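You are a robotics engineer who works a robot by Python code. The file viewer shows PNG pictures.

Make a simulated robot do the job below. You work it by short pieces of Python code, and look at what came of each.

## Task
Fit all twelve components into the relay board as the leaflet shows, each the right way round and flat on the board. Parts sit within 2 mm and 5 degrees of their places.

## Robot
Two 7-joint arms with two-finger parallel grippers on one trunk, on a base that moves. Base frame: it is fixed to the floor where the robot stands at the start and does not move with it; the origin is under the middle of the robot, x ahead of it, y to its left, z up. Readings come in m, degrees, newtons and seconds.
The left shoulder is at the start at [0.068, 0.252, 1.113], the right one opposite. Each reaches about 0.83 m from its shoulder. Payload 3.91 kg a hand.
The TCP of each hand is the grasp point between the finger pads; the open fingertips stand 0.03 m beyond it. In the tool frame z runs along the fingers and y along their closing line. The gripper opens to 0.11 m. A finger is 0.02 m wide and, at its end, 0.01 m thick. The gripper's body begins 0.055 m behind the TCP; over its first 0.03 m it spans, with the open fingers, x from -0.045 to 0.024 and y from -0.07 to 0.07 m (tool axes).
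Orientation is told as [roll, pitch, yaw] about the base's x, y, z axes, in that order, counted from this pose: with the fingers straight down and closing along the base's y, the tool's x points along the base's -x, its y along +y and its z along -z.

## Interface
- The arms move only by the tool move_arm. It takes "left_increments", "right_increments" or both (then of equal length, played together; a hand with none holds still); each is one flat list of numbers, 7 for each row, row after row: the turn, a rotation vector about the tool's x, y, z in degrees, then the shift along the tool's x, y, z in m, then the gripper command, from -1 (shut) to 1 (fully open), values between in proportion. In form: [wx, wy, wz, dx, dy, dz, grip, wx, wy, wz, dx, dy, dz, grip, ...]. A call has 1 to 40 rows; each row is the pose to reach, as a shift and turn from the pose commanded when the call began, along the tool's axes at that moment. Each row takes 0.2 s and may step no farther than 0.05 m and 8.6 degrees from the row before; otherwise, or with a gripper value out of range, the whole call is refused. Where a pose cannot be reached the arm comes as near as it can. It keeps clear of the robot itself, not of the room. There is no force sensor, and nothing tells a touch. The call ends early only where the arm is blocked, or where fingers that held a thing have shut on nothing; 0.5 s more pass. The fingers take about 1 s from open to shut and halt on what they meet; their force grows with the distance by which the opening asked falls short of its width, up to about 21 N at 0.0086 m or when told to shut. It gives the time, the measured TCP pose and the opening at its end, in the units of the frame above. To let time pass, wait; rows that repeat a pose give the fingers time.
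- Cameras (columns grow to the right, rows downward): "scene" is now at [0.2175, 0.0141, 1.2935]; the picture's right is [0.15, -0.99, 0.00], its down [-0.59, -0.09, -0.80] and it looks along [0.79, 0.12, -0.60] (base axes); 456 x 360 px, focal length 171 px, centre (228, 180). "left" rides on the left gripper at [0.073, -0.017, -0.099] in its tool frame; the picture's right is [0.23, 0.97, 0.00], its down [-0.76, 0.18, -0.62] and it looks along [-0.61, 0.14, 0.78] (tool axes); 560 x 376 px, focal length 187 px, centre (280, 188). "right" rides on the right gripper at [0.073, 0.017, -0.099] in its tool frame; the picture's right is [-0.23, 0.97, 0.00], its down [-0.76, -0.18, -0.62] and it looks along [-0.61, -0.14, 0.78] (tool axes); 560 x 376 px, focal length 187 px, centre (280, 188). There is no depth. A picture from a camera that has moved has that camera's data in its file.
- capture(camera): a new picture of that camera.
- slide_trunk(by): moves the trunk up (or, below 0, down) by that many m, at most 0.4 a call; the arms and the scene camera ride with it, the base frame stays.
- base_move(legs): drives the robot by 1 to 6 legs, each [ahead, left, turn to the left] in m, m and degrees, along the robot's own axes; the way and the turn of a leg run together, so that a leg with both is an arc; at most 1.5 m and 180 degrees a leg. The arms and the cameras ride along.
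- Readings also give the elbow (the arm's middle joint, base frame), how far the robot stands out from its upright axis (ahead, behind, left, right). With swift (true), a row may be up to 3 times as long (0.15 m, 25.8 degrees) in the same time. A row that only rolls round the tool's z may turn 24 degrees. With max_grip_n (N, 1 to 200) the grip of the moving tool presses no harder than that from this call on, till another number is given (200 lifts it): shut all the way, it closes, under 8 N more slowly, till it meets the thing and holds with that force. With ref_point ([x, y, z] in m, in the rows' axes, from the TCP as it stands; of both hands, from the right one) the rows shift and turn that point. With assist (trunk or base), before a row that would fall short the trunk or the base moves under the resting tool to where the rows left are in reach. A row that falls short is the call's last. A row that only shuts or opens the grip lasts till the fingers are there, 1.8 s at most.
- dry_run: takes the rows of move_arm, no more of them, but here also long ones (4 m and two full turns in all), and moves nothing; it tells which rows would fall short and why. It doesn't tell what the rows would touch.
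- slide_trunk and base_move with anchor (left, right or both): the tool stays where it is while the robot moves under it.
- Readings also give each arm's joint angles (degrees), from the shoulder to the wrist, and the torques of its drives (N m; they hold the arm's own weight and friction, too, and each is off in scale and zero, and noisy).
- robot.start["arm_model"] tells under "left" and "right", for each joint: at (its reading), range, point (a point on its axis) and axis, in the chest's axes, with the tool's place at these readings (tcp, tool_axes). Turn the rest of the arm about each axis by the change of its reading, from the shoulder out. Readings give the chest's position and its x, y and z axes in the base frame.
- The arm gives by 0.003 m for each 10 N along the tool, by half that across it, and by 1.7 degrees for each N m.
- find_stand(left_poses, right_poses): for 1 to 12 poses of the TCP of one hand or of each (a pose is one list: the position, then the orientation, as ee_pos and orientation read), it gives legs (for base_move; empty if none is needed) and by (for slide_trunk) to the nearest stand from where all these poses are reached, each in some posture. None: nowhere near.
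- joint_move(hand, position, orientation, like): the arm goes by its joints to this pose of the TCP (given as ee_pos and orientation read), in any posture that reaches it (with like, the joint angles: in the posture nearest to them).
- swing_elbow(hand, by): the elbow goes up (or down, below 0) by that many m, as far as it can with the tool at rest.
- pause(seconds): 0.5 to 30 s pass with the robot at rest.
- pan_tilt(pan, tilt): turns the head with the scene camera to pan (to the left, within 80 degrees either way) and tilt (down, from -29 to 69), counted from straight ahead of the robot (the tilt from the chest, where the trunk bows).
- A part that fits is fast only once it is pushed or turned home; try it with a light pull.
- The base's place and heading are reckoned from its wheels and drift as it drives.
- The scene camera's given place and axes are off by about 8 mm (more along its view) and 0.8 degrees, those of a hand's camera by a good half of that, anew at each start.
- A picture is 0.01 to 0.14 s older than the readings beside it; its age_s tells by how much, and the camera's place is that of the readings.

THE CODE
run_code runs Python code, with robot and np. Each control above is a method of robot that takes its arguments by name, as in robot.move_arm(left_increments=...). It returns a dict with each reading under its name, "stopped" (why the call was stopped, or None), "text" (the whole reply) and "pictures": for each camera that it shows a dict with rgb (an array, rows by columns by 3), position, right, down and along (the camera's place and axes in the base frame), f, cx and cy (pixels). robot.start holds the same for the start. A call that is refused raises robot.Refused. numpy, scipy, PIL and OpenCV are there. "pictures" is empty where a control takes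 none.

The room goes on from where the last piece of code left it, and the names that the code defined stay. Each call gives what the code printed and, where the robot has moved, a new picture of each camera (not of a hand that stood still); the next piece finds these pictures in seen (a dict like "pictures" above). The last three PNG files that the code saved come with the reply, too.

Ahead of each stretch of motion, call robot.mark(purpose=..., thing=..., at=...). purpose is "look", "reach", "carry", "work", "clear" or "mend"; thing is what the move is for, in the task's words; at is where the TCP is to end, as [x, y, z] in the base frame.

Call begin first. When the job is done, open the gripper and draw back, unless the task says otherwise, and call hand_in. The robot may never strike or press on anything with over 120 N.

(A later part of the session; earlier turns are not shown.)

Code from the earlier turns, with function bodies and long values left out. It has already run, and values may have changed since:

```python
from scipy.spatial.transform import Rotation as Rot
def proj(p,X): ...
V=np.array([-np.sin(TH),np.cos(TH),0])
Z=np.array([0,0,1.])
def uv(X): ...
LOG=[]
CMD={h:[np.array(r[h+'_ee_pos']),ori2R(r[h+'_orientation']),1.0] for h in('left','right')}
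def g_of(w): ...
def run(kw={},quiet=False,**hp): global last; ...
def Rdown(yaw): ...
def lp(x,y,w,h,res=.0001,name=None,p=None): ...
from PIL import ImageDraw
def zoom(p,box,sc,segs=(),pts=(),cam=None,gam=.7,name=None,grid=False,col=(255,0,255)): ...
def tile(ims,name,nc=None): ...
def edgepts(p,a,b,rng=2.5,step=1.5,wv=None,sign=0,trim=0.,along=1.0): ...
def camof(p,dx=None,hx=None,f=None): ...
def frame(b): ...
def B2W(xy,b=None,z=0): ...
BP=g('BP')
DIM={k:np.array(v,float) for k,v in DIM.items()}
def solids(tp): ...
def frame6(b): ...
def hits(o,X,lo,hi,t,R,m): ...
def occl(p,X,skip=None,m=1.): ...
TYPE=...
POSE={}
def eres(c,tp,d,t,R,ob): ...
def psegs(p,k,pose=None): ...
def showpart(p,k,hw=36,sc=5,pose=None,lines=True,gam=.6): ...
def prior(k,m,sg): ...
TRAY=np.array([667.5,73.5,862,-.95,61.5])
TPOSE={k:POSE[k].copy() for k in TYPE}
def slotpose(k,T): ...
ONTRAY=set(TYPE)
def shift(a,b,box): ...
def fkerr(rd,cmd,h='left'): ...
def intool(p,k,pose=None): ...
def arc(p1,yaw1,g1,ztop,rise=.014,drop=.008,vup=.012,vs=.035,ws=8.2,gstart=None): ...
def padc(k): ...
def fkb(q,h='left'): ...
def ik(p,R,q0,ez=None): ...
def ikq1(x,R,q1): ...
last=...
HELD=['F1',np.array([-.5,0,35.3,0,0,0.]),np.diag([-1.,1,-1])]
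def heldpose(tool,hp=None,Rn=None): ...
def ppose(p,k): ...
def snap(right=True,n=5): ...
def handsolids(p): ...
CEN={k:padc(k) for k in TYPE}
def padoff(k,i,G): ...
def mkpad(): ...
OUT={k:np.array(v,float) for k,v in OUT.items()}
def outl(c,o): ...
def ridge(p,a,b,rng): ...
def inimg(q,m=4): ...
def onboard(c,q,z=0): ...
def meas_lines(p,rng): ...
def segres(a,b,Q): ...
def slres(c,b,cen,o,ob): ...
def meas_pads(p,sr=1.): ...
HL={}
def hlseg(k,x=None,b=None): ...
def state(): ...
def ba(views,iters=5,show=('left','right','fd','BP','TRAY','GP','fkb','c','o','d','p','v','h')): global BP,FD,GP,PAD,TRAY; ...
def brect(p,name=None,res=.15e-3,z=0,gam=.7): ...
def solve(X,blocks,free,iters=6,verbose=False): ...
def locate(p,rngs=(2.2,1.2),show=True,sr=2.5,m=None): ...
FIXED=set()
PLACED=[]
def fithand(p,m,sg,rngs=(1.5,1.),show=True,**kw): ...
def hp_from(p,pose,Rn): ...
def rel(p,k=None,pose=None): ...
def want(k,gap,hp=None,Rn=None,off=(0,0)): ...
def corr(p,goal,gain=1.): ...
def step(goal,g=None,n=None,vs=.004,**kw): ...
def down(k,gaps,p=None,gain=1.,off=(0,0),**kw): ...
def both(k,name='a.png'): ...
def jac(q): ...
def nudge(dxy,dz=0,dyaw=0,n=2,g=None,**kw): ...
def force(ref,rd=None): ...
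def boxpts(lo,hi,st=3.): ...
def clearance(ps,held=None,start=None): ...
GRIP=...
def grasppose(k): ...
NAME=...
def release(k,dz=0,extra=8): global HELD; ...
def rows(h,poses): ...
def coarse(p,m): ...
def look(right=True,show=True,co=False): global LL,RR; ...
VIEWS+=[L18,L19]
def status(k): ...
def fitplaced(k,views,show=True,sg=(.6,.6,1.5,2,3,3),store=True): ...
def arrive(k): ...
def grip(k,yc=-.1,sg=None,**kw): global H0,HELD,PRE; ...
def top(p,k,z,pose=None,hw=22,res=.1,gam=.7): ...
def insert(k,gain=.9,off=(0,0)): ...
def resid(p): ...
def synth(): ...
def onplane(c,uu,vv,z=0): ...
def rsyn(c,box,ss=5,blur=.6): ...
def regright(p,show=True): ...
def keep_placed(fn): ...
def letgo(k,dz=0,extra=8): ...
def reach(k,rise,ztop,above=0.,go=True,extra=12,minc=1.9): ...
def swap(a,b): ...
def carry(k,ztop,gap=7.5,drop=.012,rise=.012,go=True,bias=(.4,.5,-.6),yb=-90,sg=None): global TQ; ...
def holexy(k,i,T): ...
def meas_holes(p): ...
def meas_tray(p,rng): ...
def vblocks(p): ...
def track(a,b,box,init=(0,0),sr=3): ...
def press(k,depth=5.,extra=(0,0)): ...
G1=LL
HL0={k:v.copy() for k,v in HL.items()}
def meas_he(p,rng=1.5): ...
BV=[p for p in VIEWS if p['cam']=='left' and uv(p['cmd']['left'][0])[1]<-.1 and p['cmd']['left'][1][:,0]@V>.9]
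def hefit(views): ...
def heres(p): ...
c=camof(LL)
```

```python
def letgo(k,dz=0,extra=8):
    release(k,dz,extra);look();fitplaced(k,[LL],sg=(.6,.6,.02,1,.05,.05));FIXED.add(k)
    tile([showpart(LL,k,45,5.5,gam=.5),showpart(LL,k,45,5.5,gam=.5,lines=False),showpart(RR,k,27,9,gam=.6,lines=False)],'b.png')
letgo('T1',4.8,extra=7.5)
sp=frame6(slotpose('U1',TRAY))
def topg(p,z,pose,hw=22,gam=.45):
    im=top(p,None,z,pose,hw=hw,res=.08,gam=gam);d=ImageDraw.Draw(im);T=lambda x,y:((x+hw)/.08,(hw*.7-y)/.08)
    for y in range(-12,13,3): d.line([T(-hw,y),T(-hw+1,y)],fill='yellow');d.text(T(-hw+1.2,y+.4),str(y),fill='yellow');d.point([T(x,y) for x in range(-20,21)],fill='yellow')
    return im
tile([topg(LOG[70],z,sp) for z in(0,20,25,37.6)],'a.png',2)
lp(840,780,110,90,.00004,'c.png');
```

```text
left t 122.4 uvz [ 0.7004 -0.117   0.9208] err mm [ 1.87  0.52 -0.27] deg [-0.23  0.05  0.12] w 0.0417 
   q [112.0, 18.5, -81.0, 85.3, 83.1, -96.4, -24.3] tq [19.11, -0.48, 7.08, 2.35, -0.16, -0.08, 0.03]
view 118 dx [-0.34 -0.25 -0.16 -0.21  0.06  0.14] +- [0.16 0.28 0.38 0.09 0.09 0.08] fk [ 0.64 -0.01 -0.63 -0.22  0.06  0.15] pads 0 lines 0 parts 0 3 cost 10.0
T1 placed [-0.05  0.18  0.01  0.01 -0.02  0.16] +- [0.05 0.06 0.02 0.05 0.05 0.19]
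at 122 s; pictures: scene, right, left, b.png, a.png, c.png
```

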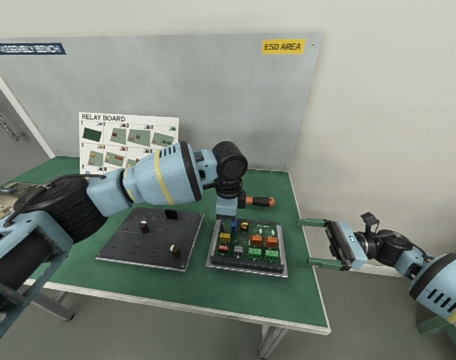

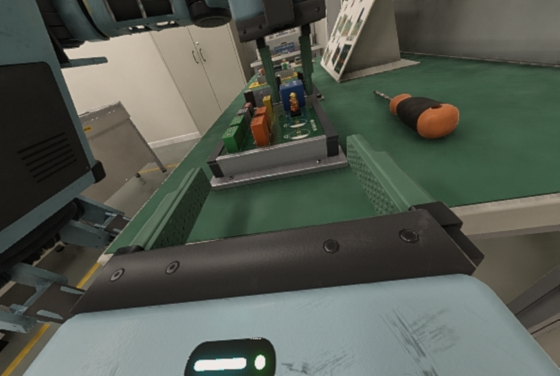

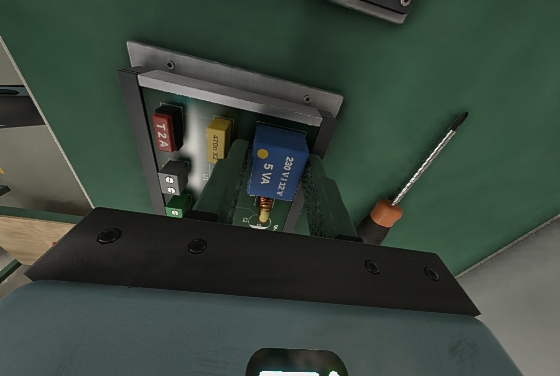

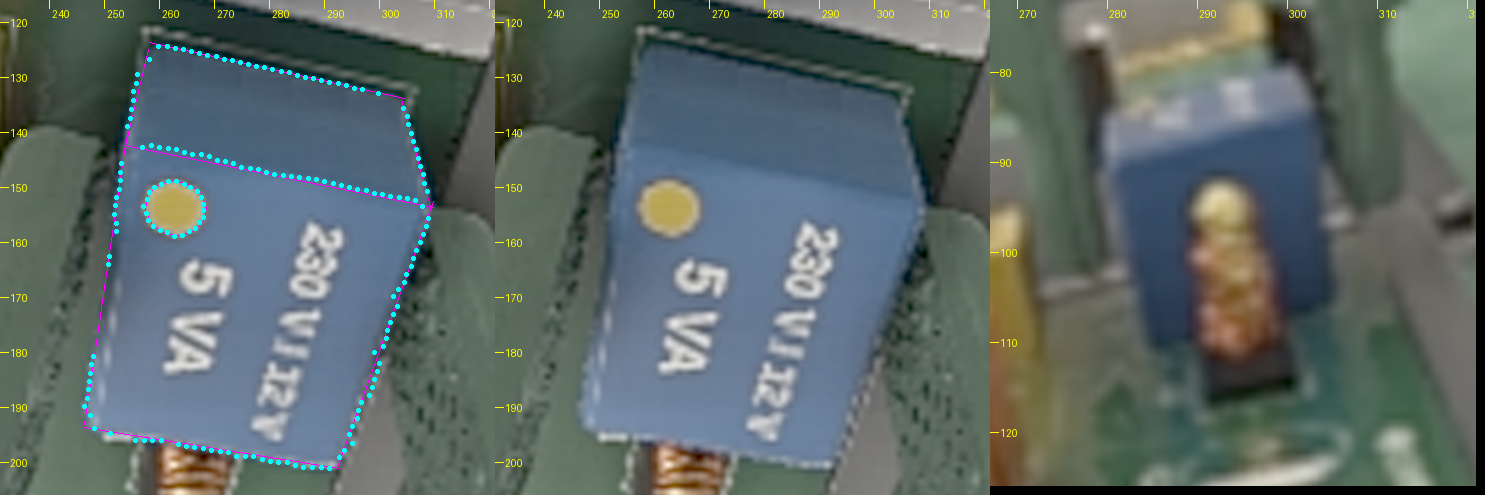

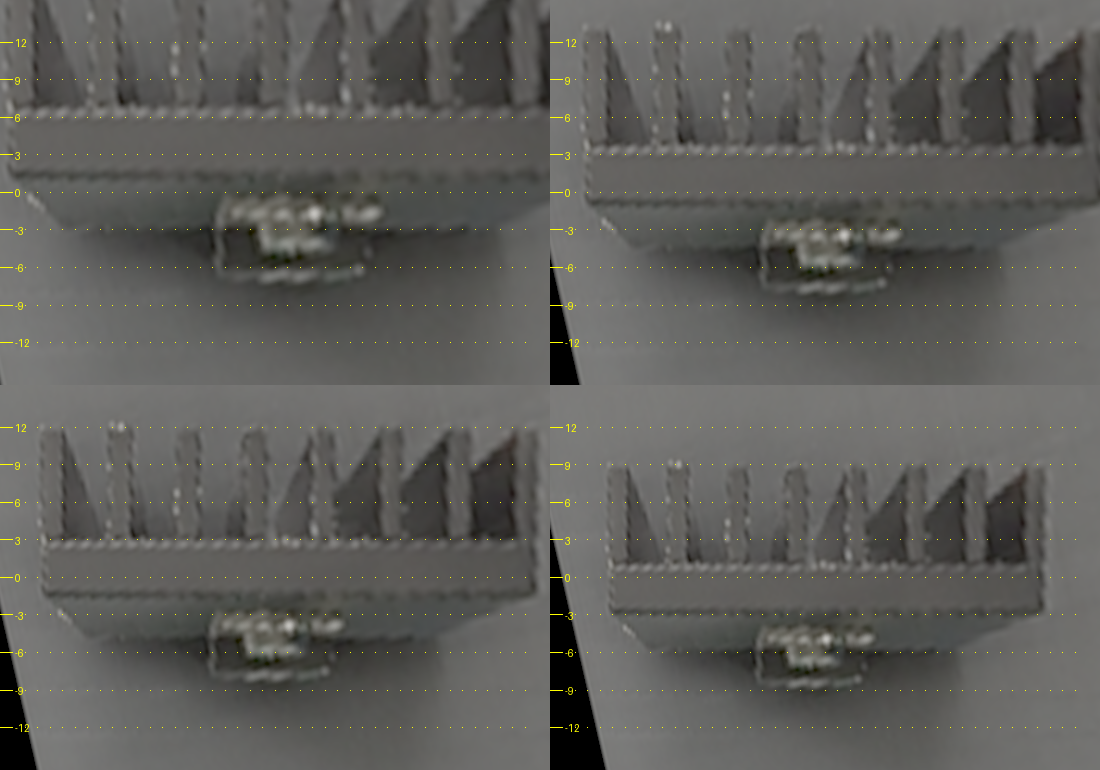

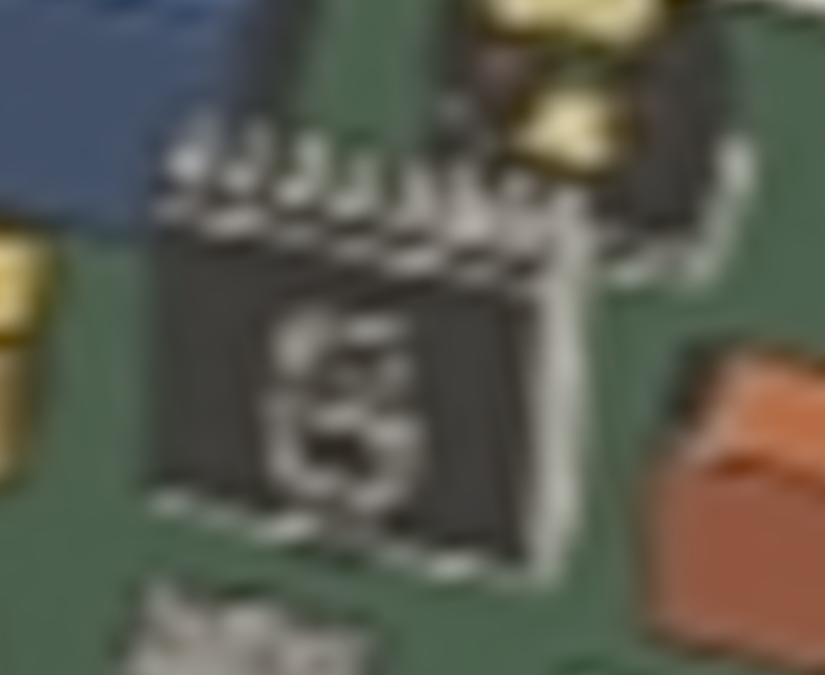

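```python
OFF={'U1':np.array([0,2.97])};cen=lambda k:CEN[k]+OFF.get(k,0)
def rel(p,k=None,pose=None):
    k=k or p['held'][0];t,R=pose or ppose(p,k);tb,Rb=frame(BP)
    return np.r_[Rb.T@(t-B2W(cen(k)))*1e3,Rot.from_matrix(Rb.T@R).as_rotvec(degrees=True)]
def want(k,gap,hp=None,Rn=None,off=(0,0)):
    hp=HELD[1] if hp is None else hp;Rn=HELD[2] if Rn is None else Rn
    tb,Rb=frame(BP);Rt=Rb@(Rot.from_rotvec(hp[3:],degrees=True).as_matrix()@Rn).T
    return B2W(cen(k)+off,z=gap)-Rt@hp[:3]*1e-3,Rt
def release(k,dz=0,extra=8):
    global HELD
    e=rel(LL);p0,Rc,_=CMD['left'];p1=p0+Z*dz*1e-3;g=g_of(last['left_width']+extra*1e-3)
    robot.mark(purpose='clear',thing=NAME[k],at=[float(x) for x in p1])
    run(left=([(p0+Z*dz*.6e-3,Rc,-1.),(p1,Rc,-1.)] if abs(dz)>2 else [])+[(p1,Rc,g)])
    x=uv(B2W(cen(k)+e[:2]))*1e3;POSE[k]=np.array([*x,BP[3]+e[5]]);HELD=None;PLACED.append(k)
_solids=solids
def solids(tp): return ([([-5.2,-10.5,9],[5.2,-5.9,28])] if tp=='hs' else [])+_solids(tp)
def grasppose(k):
    y,hz,w,oy=GRIP[k];t,R=frame6(TPOSE[k]);return t+R[:,1]*oy*1e-3+Z*(hz+30)*1e-3,y+TRAY[3]
GRIP['U1']=(90,9,16.5,-2.1);BIAS=np.array([-.8,.4,-.1])
if reach('U1',.025,.96): arrive('U1')
```

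```text
clearance [('T1', 2.9), ('U1', 5.2), ('C1', 5.4), ('rail', 11.4)]
27 every row is in reach
left t 128.2 uvz [0.7303 0.0716 0.9012] err mm [ 1.29 -0.62  0.2 ] deg [-0.1   0.1  -0.03] w 0.0296 
   q [106.4, 41.0, -75.3, 87.8, 80.5, -96.1, 134.8] tq [18.63, 1.08, 7.51, 2.75, -0.12, -0.02, 0.01]
view 120 dx [-1.42 -0.33  0.42 -0.05  0.08 -0.02] +- [0.04 0.05 0.12 0.05 0.05 0.02] fk [-0.15 -0.69  0.27 -0.06  0.09 -0.04] pads 0 lines 0 parts 2 0 cost 31.4
part in tool [-0.78  1.44 39.52]
at 128 s; pictures: scene, right, left, c.png
```

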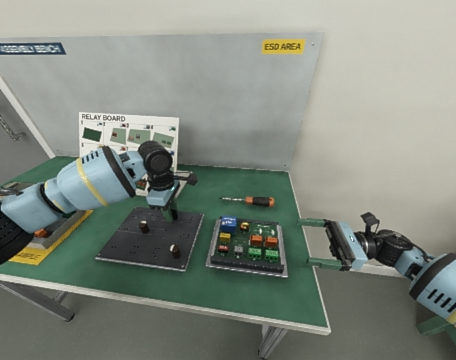

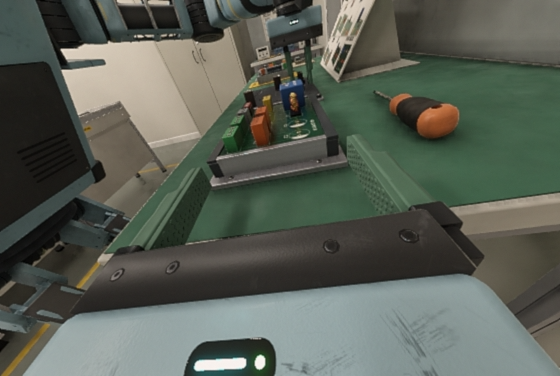

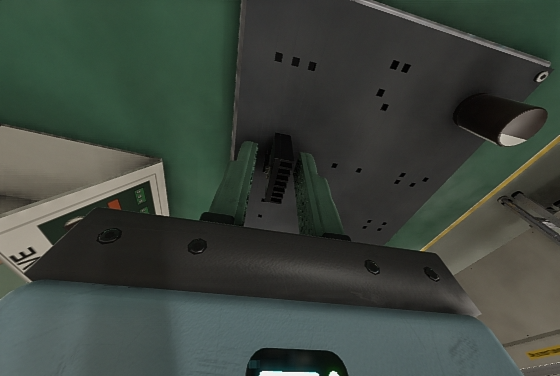

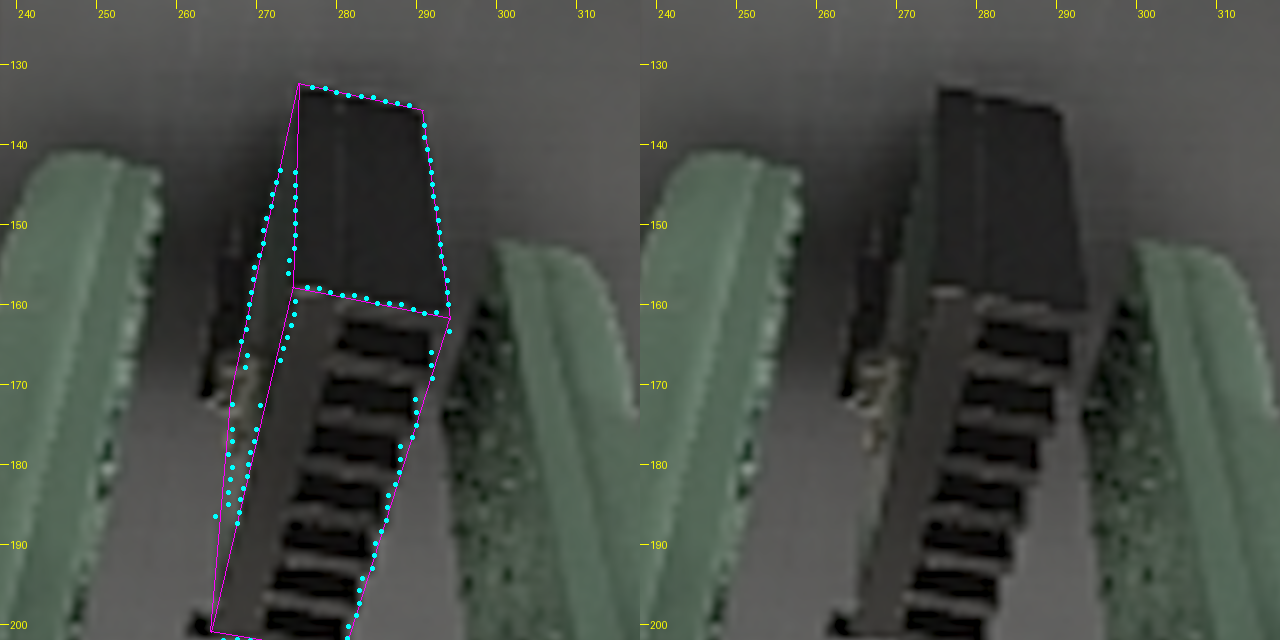

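```python
k='U1';PRE=LL;t,y=grasppose(k);p0,Rc,_=CMD['left']
run(left=[(p0,Rc,-1.)])
Rn=np.round(Rdown(y).T@frame6(TPOSE[k])[1]);ONTRAY.discard(k);HELD=[k,np.array([0,1.5,39.,0,0,0]),Rn];look(False,co=True)
h0=hp_from(LL,frame6(TPOSE[k]),Rn);print('from tray',h0.round(2),'pre',hp_from(PRE,frame6(TPOSE[k]),Rn).round(2))
h0[1]=(last['left_width']*1e3+.8-11.8)/2-.15;h0[3]=h0[5]=0;print(h0)
HELD[1]=fithand(LL,h0,[1,.4,.08,.5,.3,.5],rngs=(2,1.3,1.)).copy();G1=LL
tile([showpart(LL,k,44,5.5,gam=.6),showpart(LL,k,44,5.5,gam=.6,lines=False),showpart(PRE,k,44,5.5,gam=.6,lines=False)],'b.png')
for bx in((271,129,295,140),(277,157,289,178),(273,182,283,200)): print(bx,track(PRE,LL,bx))
```

```text
left t 128.8 uvz [0.7278 0.0728 0.9006] err mm [-1.19  0.54 -0.4 ] deg [-0.1   0.1  -0.03] w 0.0158 
   q [106.3, 41.1, -75.3, 87.8, 80.5, -96.1, 134.7] tq [18.41, 0.27, 7.13, 2.24, -0.04, -0.09, 0.03]
view 121 dx [-1.47  0.52  0.44 -0.05  0.12 -0.03] +- [0.06 0.05 0.15 0.05 0.07 0.02] fk [-1.29  0.12 -0.29 -0.04  0.14 -0.04] pads 0 lines 0 parts 2 0 cost 19.9
from tray [ 0.07  1.34 39.55  0.12 -0.05  0.08] pre [-0.78  1.44 39.52  0.07 -0.05  0.09]
[ 0.0663  2.25   39.5463  0.     -0.0532  0.    ]
in hand [ 0.26  2.08 39.53 -0.27 -0.1   0.07] +- [0.1  0.07 0.08 0.17 0.19 0.21] n 103 cost 19.7
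(271, 129, 295, 140) (array([ 1.2, -1.1]), 0.98)
(277, 157, 289, 178) (array([ 1.3, -1.1]), 0.88)
(273, 182, 283, 200) (array([ 0.9, -1. ]), 0.94)
at 129 s; pictures: scene, right, left, b.png
```

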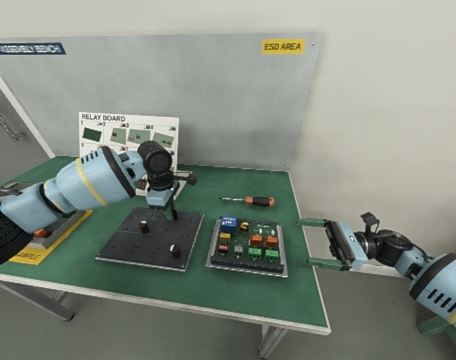

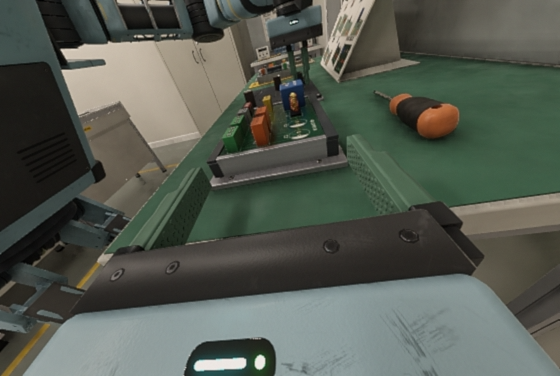

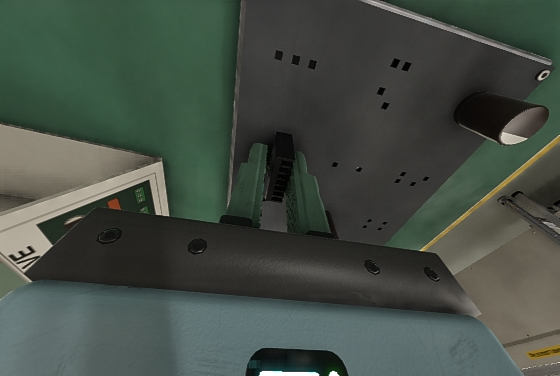

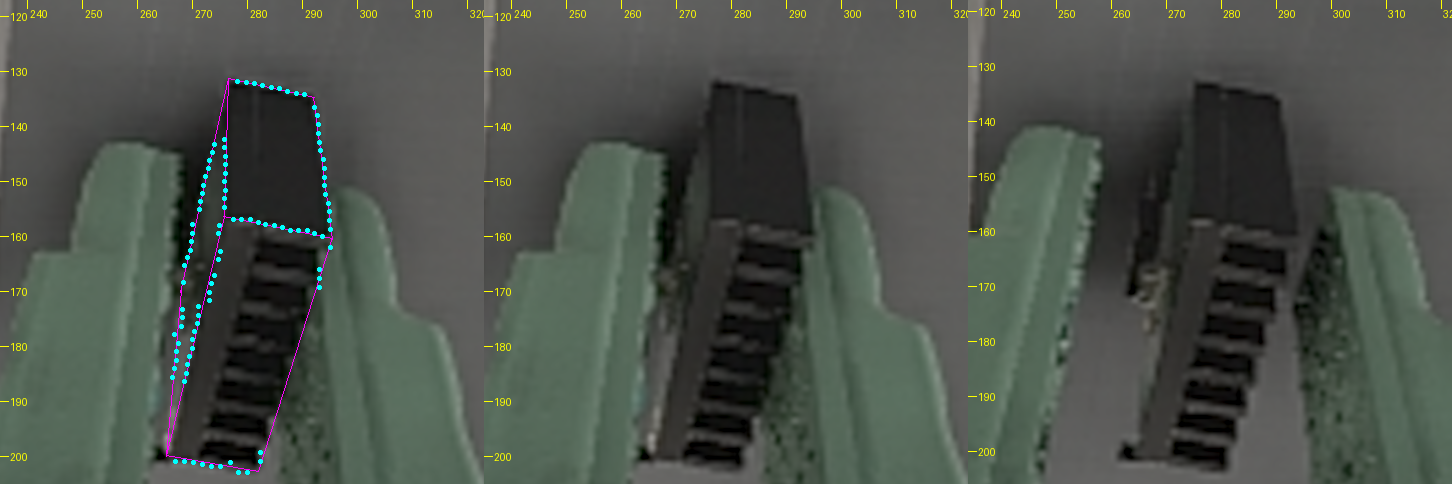

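```python
HELD[1]=np.array([.25,2.1,39.53,-.1,-.08,0]);carry('U1',.968,drop=.028,bias=(-.2,-.3,-.4),gap=8.5,rise=.014,sg=[.3,.2,.05,.1,.1,.15])
for bx in((277,157,289,178),(274,182,283,198)): print(bx,track(G1,LL,bx))
c=camof(LL);zoom(LL,(170,20,420,230),5.5,[(B2W(a),B2W(b)) for k in('T1','U1','C1','F1','L1','J1') for a,b in zip(*outl(CEN[k],OUT[TYPE[k]]))],[x for q in LL['PE'].values() for x in q[1]],cam=c,name='c.png')
```

```text
clearance [('T1', 8.1), ('K1', 10.4), ('J1', 10.8), ('C1', 11.7)]
27 every row is in reach
left t 134.7 uvz [ 0.6568 -0.1545  0.927 ] err mm [ 0.61  0.58 -0.7 ] deg [ 0.22 -0.1   0.06] w 0.0157 
   q [112.4, 15.4, -81.0, 91.8, 83.9, -97.7, -14.5] tq [18.53, -0.46, 6.9, 2.19, -0.17, -0.08, 0.03]
view 122 dx [-0.86 -0.43 -0.31  0.23 -0.04  0.12] +- [0.07 0.07 0.11 0.08 0.08 0.05] fk [-0.87  0.53 -0.71  0.22 -0.09  0.15] pads 0 lines 1 parts 0 5 cost 22.2
   REL [-0.02 -0.63  8.59  0.03  0.23  0.12]
in hand [ 0.24  2.01 39.53 -0.15 -0.08  0.04] +- [0.09 0.05 0.05 0.09 0.09 0.12] n 95 cost 21.2
   REL [-0.01 -0.72  8.59  0.09  0.24  0.08]
(277, 157, 289, 178) (array([-0.5,  0. ]), 0.84)
(274, 182, 283, 198) (array([-0.1,  0. ]), 0.93)
at 135 s; pictures: scene, right, left, a.png, c.png
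```

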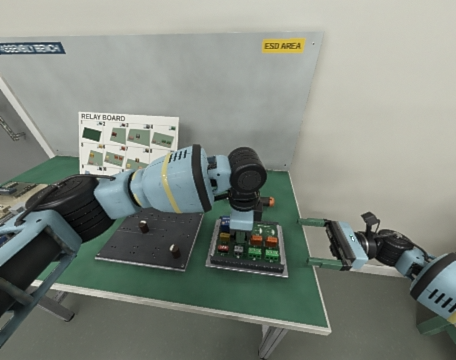

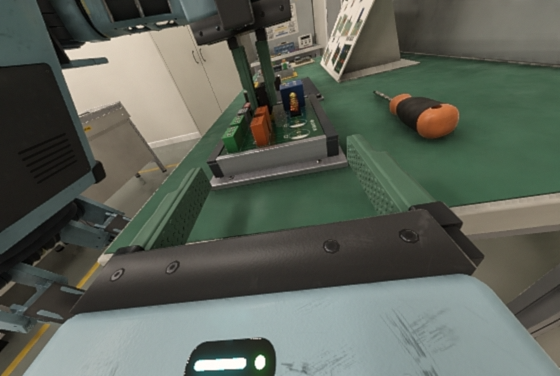

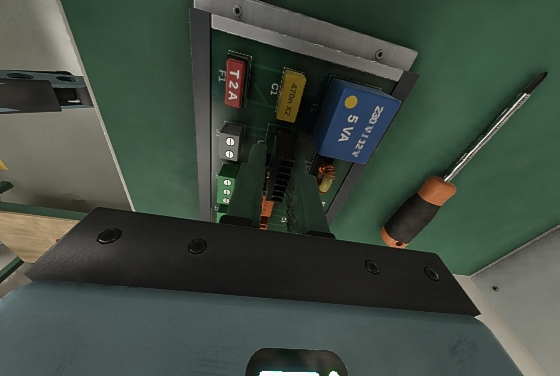

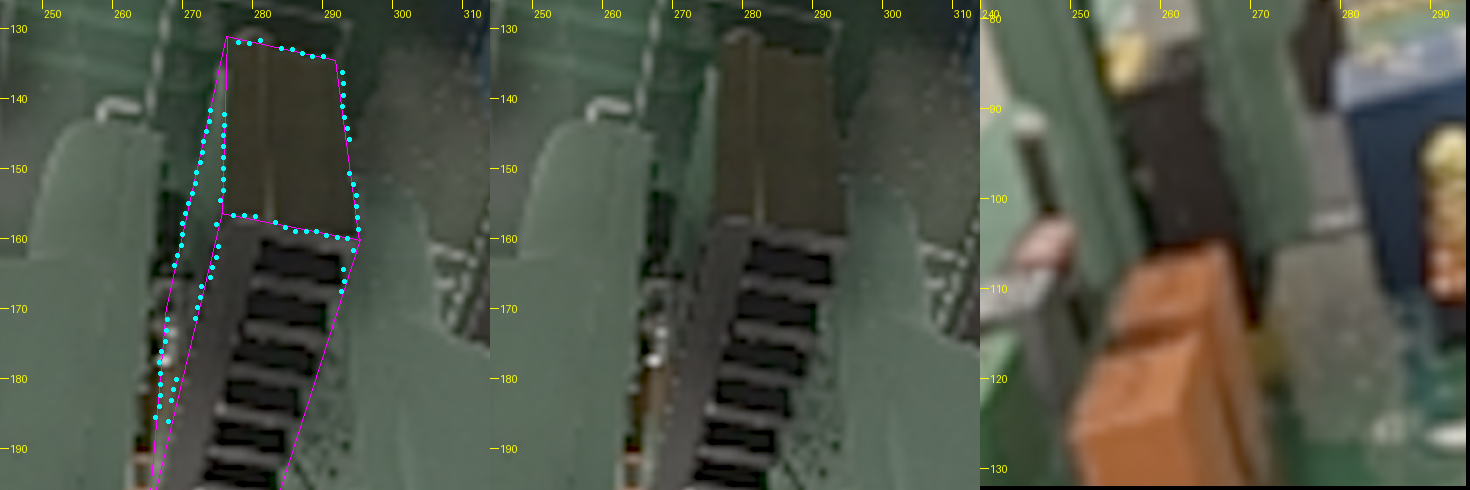

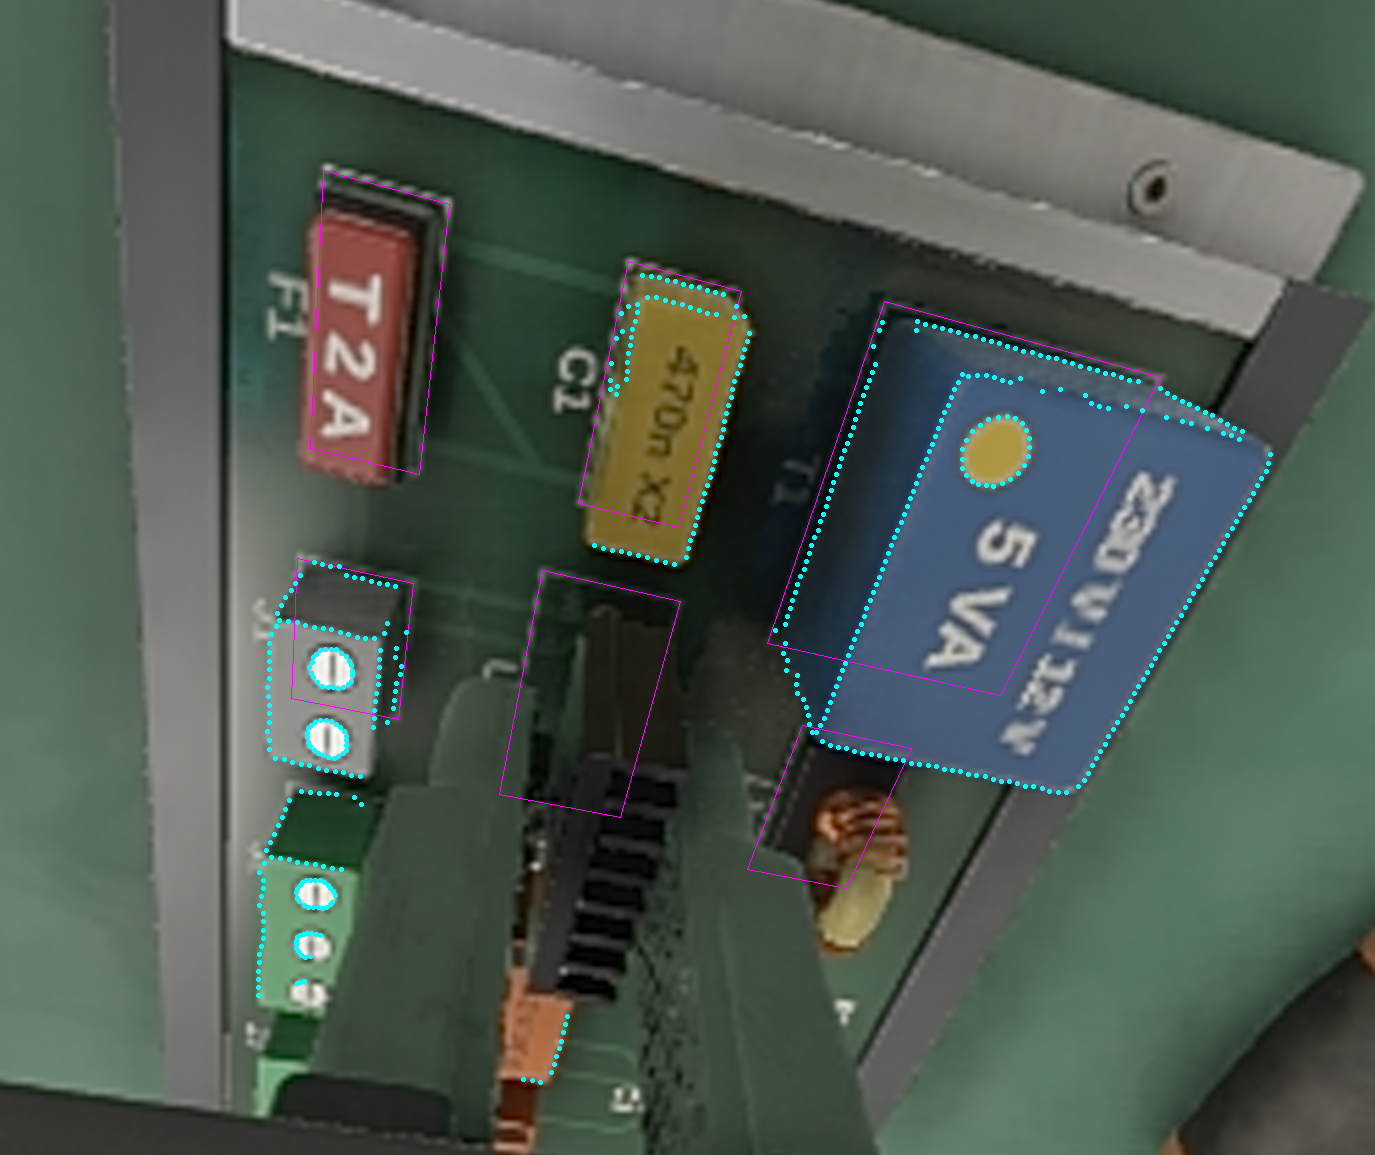

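```python
if insert('U1',gain=.85): press('U1',5.5)
```

```text
left t 135.9 uvz [ 0.6576 -0.1557  0.9213] err mm [ 0.67 -0.71 -0.47] deg [0.02 0.02 0.32] w 0.0157 
   q [111.8, 15.5, -81.1, 91.6, 83.6, -97.2, -14.9] tq [19.04, -0.5, 7.71, 2.18, 0.01, -0.18, 0.01]
view 124 dx [-0.73 -0.36  0.    0.12  0.09  0.19] +- [0.06 0.07 0.11 0.08 0.08 0.05] fk [-0.35  0.04 -0.76  0.08  0.05  0.27] pads 0 lines 1 parts 0 5 cost 26.9
   REL [ 0.04 -0.08  2.96 -0.12 -0.08  0.09]
   force [ 0.8 -0.3 -2.2]
left t 136.6 uvz [ 0.6578 -0.1556  0.9194] err mm [ 0.83 -0.61  6.09] deg [0.12 0.01 0.32] w 0.0157 
   q [111.4, 15.4, -81.2, 91.3, 83.3, -97.0, -15.2] tq [14.4, -0.44, 4.27, 1.2, -0.59, 0.22, -0.06]
view 126 dx [-0.64 -0.67  5.21  0.13  0.14  0.22] +- [0.06 0.06 0.1  0.08 0.08 0.05] fk [-0.12 -0.9   5.49  0.13  0.08  0.23] pads 0 lines 1 parts 0 5 cost 27.6
   REL [ 0.3   0.06 -0.29 -0.17 -0.07  0.12]
   force [-2.4  1.2  9.6]
at 137 s; pictures: scene, right, left, a.png
```

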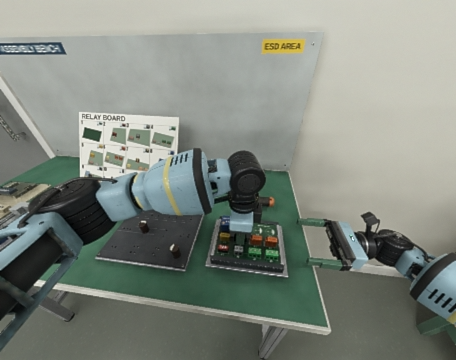

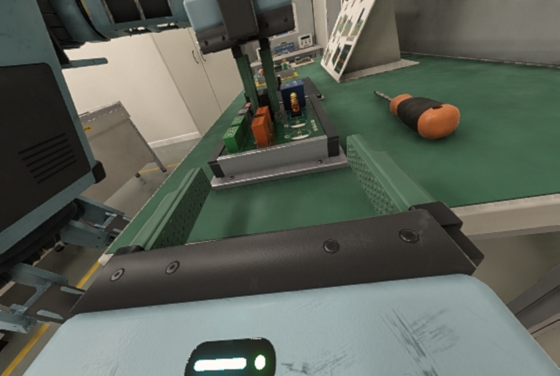

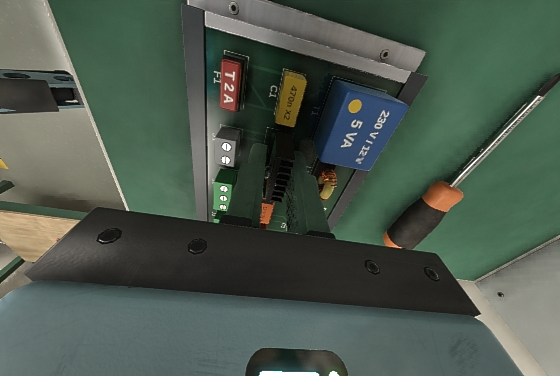

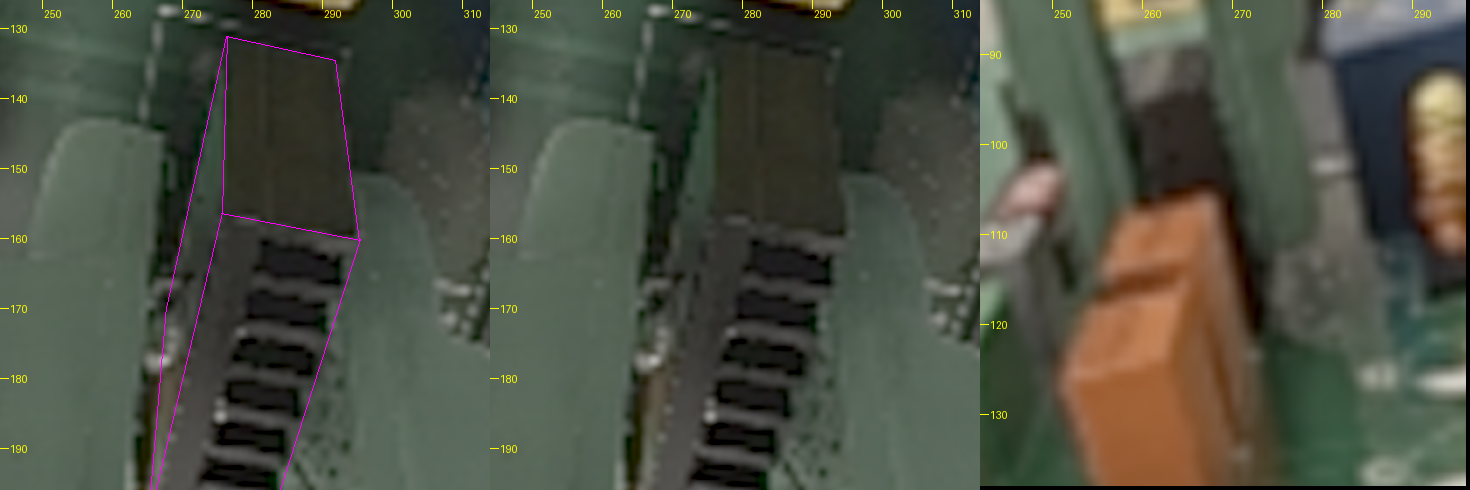

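```python
letgo('U1',4.6,extra=8.5)
BIAS=np.array([-.7,.6,.1]);GRIP['C2']=(0,13,21,0)
if reach('C2',.033,.965): arrive('C2')
```

```text
left t 137.5 uvz [ 0.657  -0.1555  0.9171] err mm [ 0.04 -0.51 -0.81] deg [0.12 0.01 0.32] w 0.0245 
   q [111.3, 15.4, -81.3, 91.4, 83.1, -96.9, -15.1] tq [18.41, -0.19, 7.37, 2.5, -0.07, -0.11, 0.02]
view 128 dx [-0.1  -0.56 -1.45  0.14  0.12  0.21] +- [0.07 0.06 0.12 0.08 0.08 0.05] fk [-0.31 -0.74 -0.98  0.15  0.06  0.24] pads 0 lines 0 parts 0 5 cost 22.9
U1 placed [ 0.07  0.16 -0.   -0.    0.   -0.06] +- [0.11 0.05 0.02 0.05 0.05 0.24]
clearance [('U1', 2.9), ('C2', 5.4), ('T1', 6.0), ('J1', 7.3)]
16 every row is in reach
left t 141.1 uvz [0.6694 0.1352 0.9053] err mm [0.6  0.18 0.63] deg [-0.1   0.    0.07] w 0.0335 
   q [105.7, 56.3, -76.1, 102.7, 83.8, -94.5, 45.1] tq [15.55, 2.03, 7.47, 2.25, -0.12, -0.06, -0.07]
view 130 dx [-0.5   0.8   0.73 -0.08  0.05  0.08] +- [0.05 0.05 0.05 0.04 0.05 0.02] fk [-0.32  0.07  0.29 -0.09  0.07  0.07] pads 0 lines 0 parts 2 0 cost 33.1
part in tool [ 0.16 -0.14 43.63]
at 141 s; pictures: scene, right, left, b.png, c.png
```

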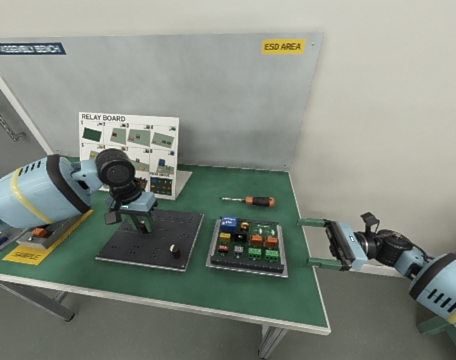

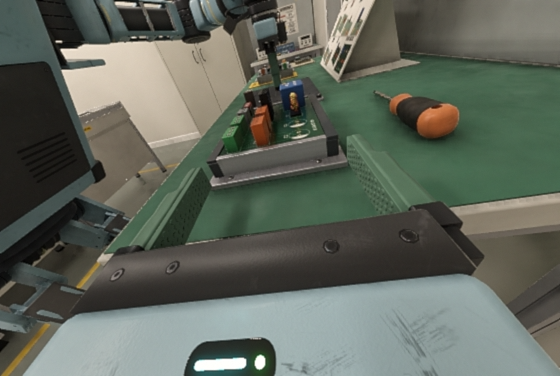

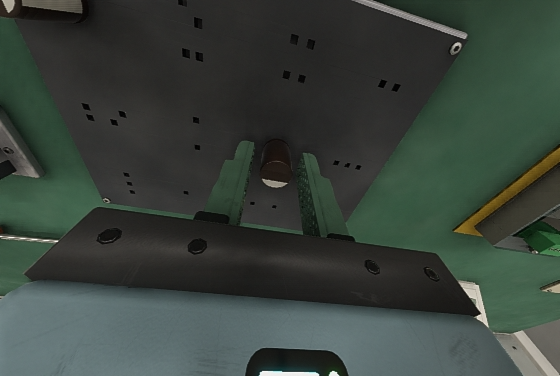

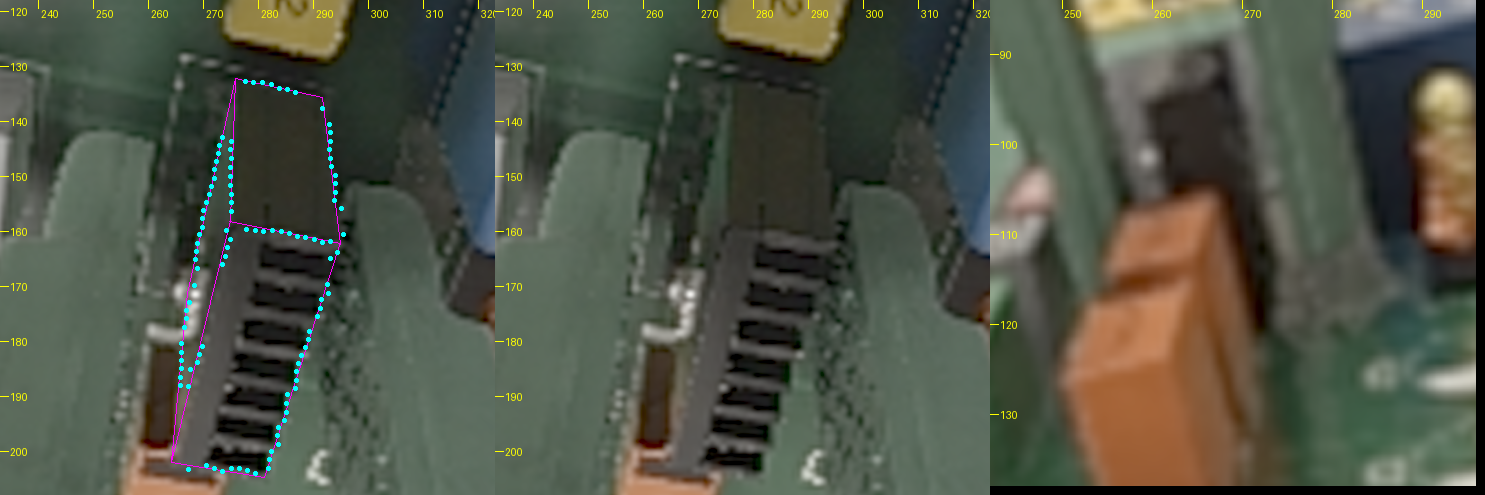

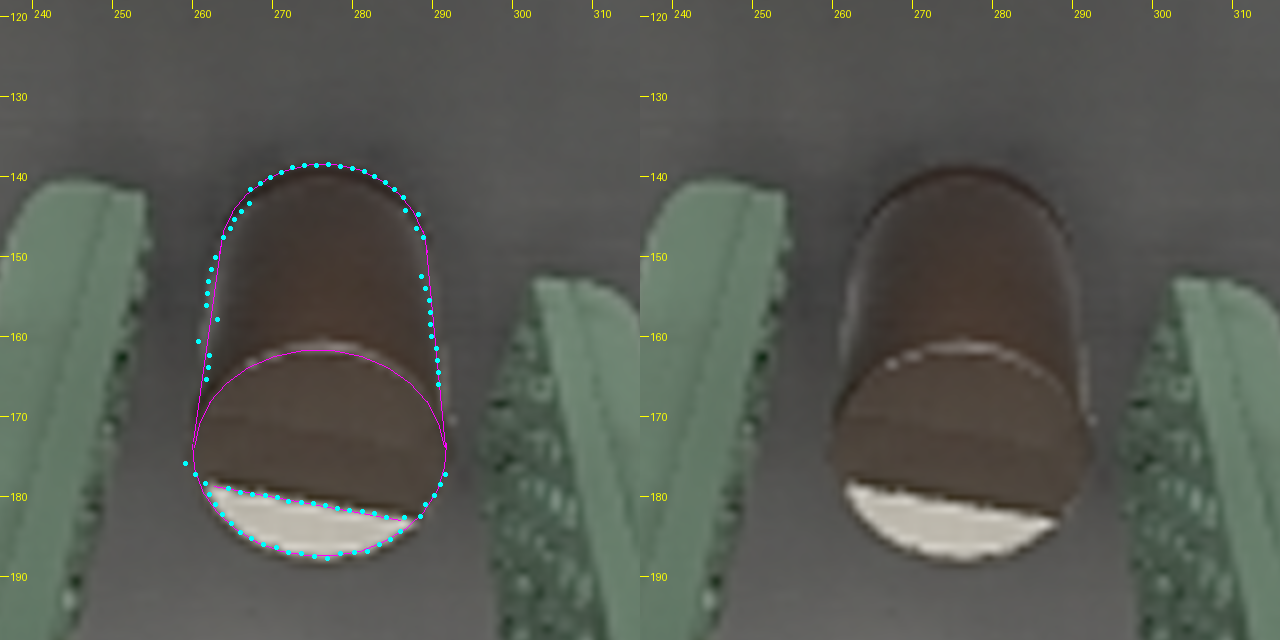

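```python
SGC=[1,.1,.08,.1,.4,1.]
grip('C2',yc=-.15,sg=SGC);G1=LL;print(track(PRE,LL,(268,176,285,190)),track(PRE,LL,(267,135,286,143)))
if abs(last['left_width']-.0205)<.002:
    carry('C2',.977,drop=.028,bias=(-.5,-.5,-.4),gap=8.5,rise=.014,sg=[.3,.1,.05,.1,.3,.7]);print(track(G1,LL,(268,176,285,187)))
    c=camof(LL);zoom(LL,(130,20,400,230),5,[(B2W(a),B2W(b)) for k in('T1','U1','K1','K2','L1','J2') for a,b in zip(*outl(CEN[k],OUT[TYPE[k]]))],[x for q in LL['PE'].values() for x in q[1]]+[B2W(CEN[k]+12*np.array([np.cos(a),np.sin(a)])) for k in('C2','C3') for a in np.arange(0,6.28,.4)],cam=c,name='c.png')
```

```text
left t 141.6 uvz [0.6693 0.1352 0.9053] err mm [0.5  0.32 0.63] deg [-0.1   0.    0.07] w 0.0206 
   q [105.7, 56.3, -76.1, 102.7, 83.8, -94.5, 45.1] tq [15.48, 1.46, 7.23, 1.58, -0.09, -0.14, -0.01]
view 131 dx [-0.65  0.97  0.76 -0.09  0.01  0.08] +- [0.05 0.05 0.06 0.04 0.05 0.02] fk [-0.39  0.2   0.31 -0.09  0.07  0.07] pads 0 lines 0 parts 1 0 cost 26.7
from tray [ 0.04 -0.19 43.66 -0.09 -0.01  0.08] pre [ 0.16 -0.14 43.63 -0.08 -0.05  0.08]
in hand [ 0.13 -0.09 43.65  0.02  0.01 -0.19] +- [0.1  0.07 0.08 0.1  0.22 0.82] n 55 cost 9.0
(array([-0.1,  0.1]), 0.99) (array([-0.1,  0.1]), 0.98)
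clearance [('L1', 14.2), ('rail', 14.3), ('K1', 15.3), ('T1', 16.9)]
18 every row is in reach
left t 145.6 uvz [ 0.6982 -0.2016  0.9318] err mm [ 1.27  1.78 -0.02] deg [-0.19 -0.28 -0.05] w 0.0206 
   q [113.9, 5.0, -81.1, 74.2, 82.8, -96.5, -22.0] tq [19.44, -0.87, 6.56, 1.88, -0.11, -0.07, -0.05]
view 132 dx [-0.08  0.54  0.88 -0.29 -0.27  0.12] +- [0.07 0.07 0.13 0.07 0.07 0.04] fk [-0.27  1.12  0.74 -0.18 -0.25  0.  ] pads 0 lines 0 parts 0 8 cost 51.7
   REL [-0.83  0.61  9.78  0.28 -0.28  0.12]
in hand [-0.19 -0.13 43.66 -0.01 -0.15 -0.16] +- [0.1  0.08 0.05 0.1  0.21 0.63] n 48 cost 11.5
   REL [-0.52  0.57  9.78  0.31 -0.45  0.09]
(array([-0.3,  0.1]), 0.97)
at 146 s; pictures: scene, right, left, b.png, a.png, c.png
```

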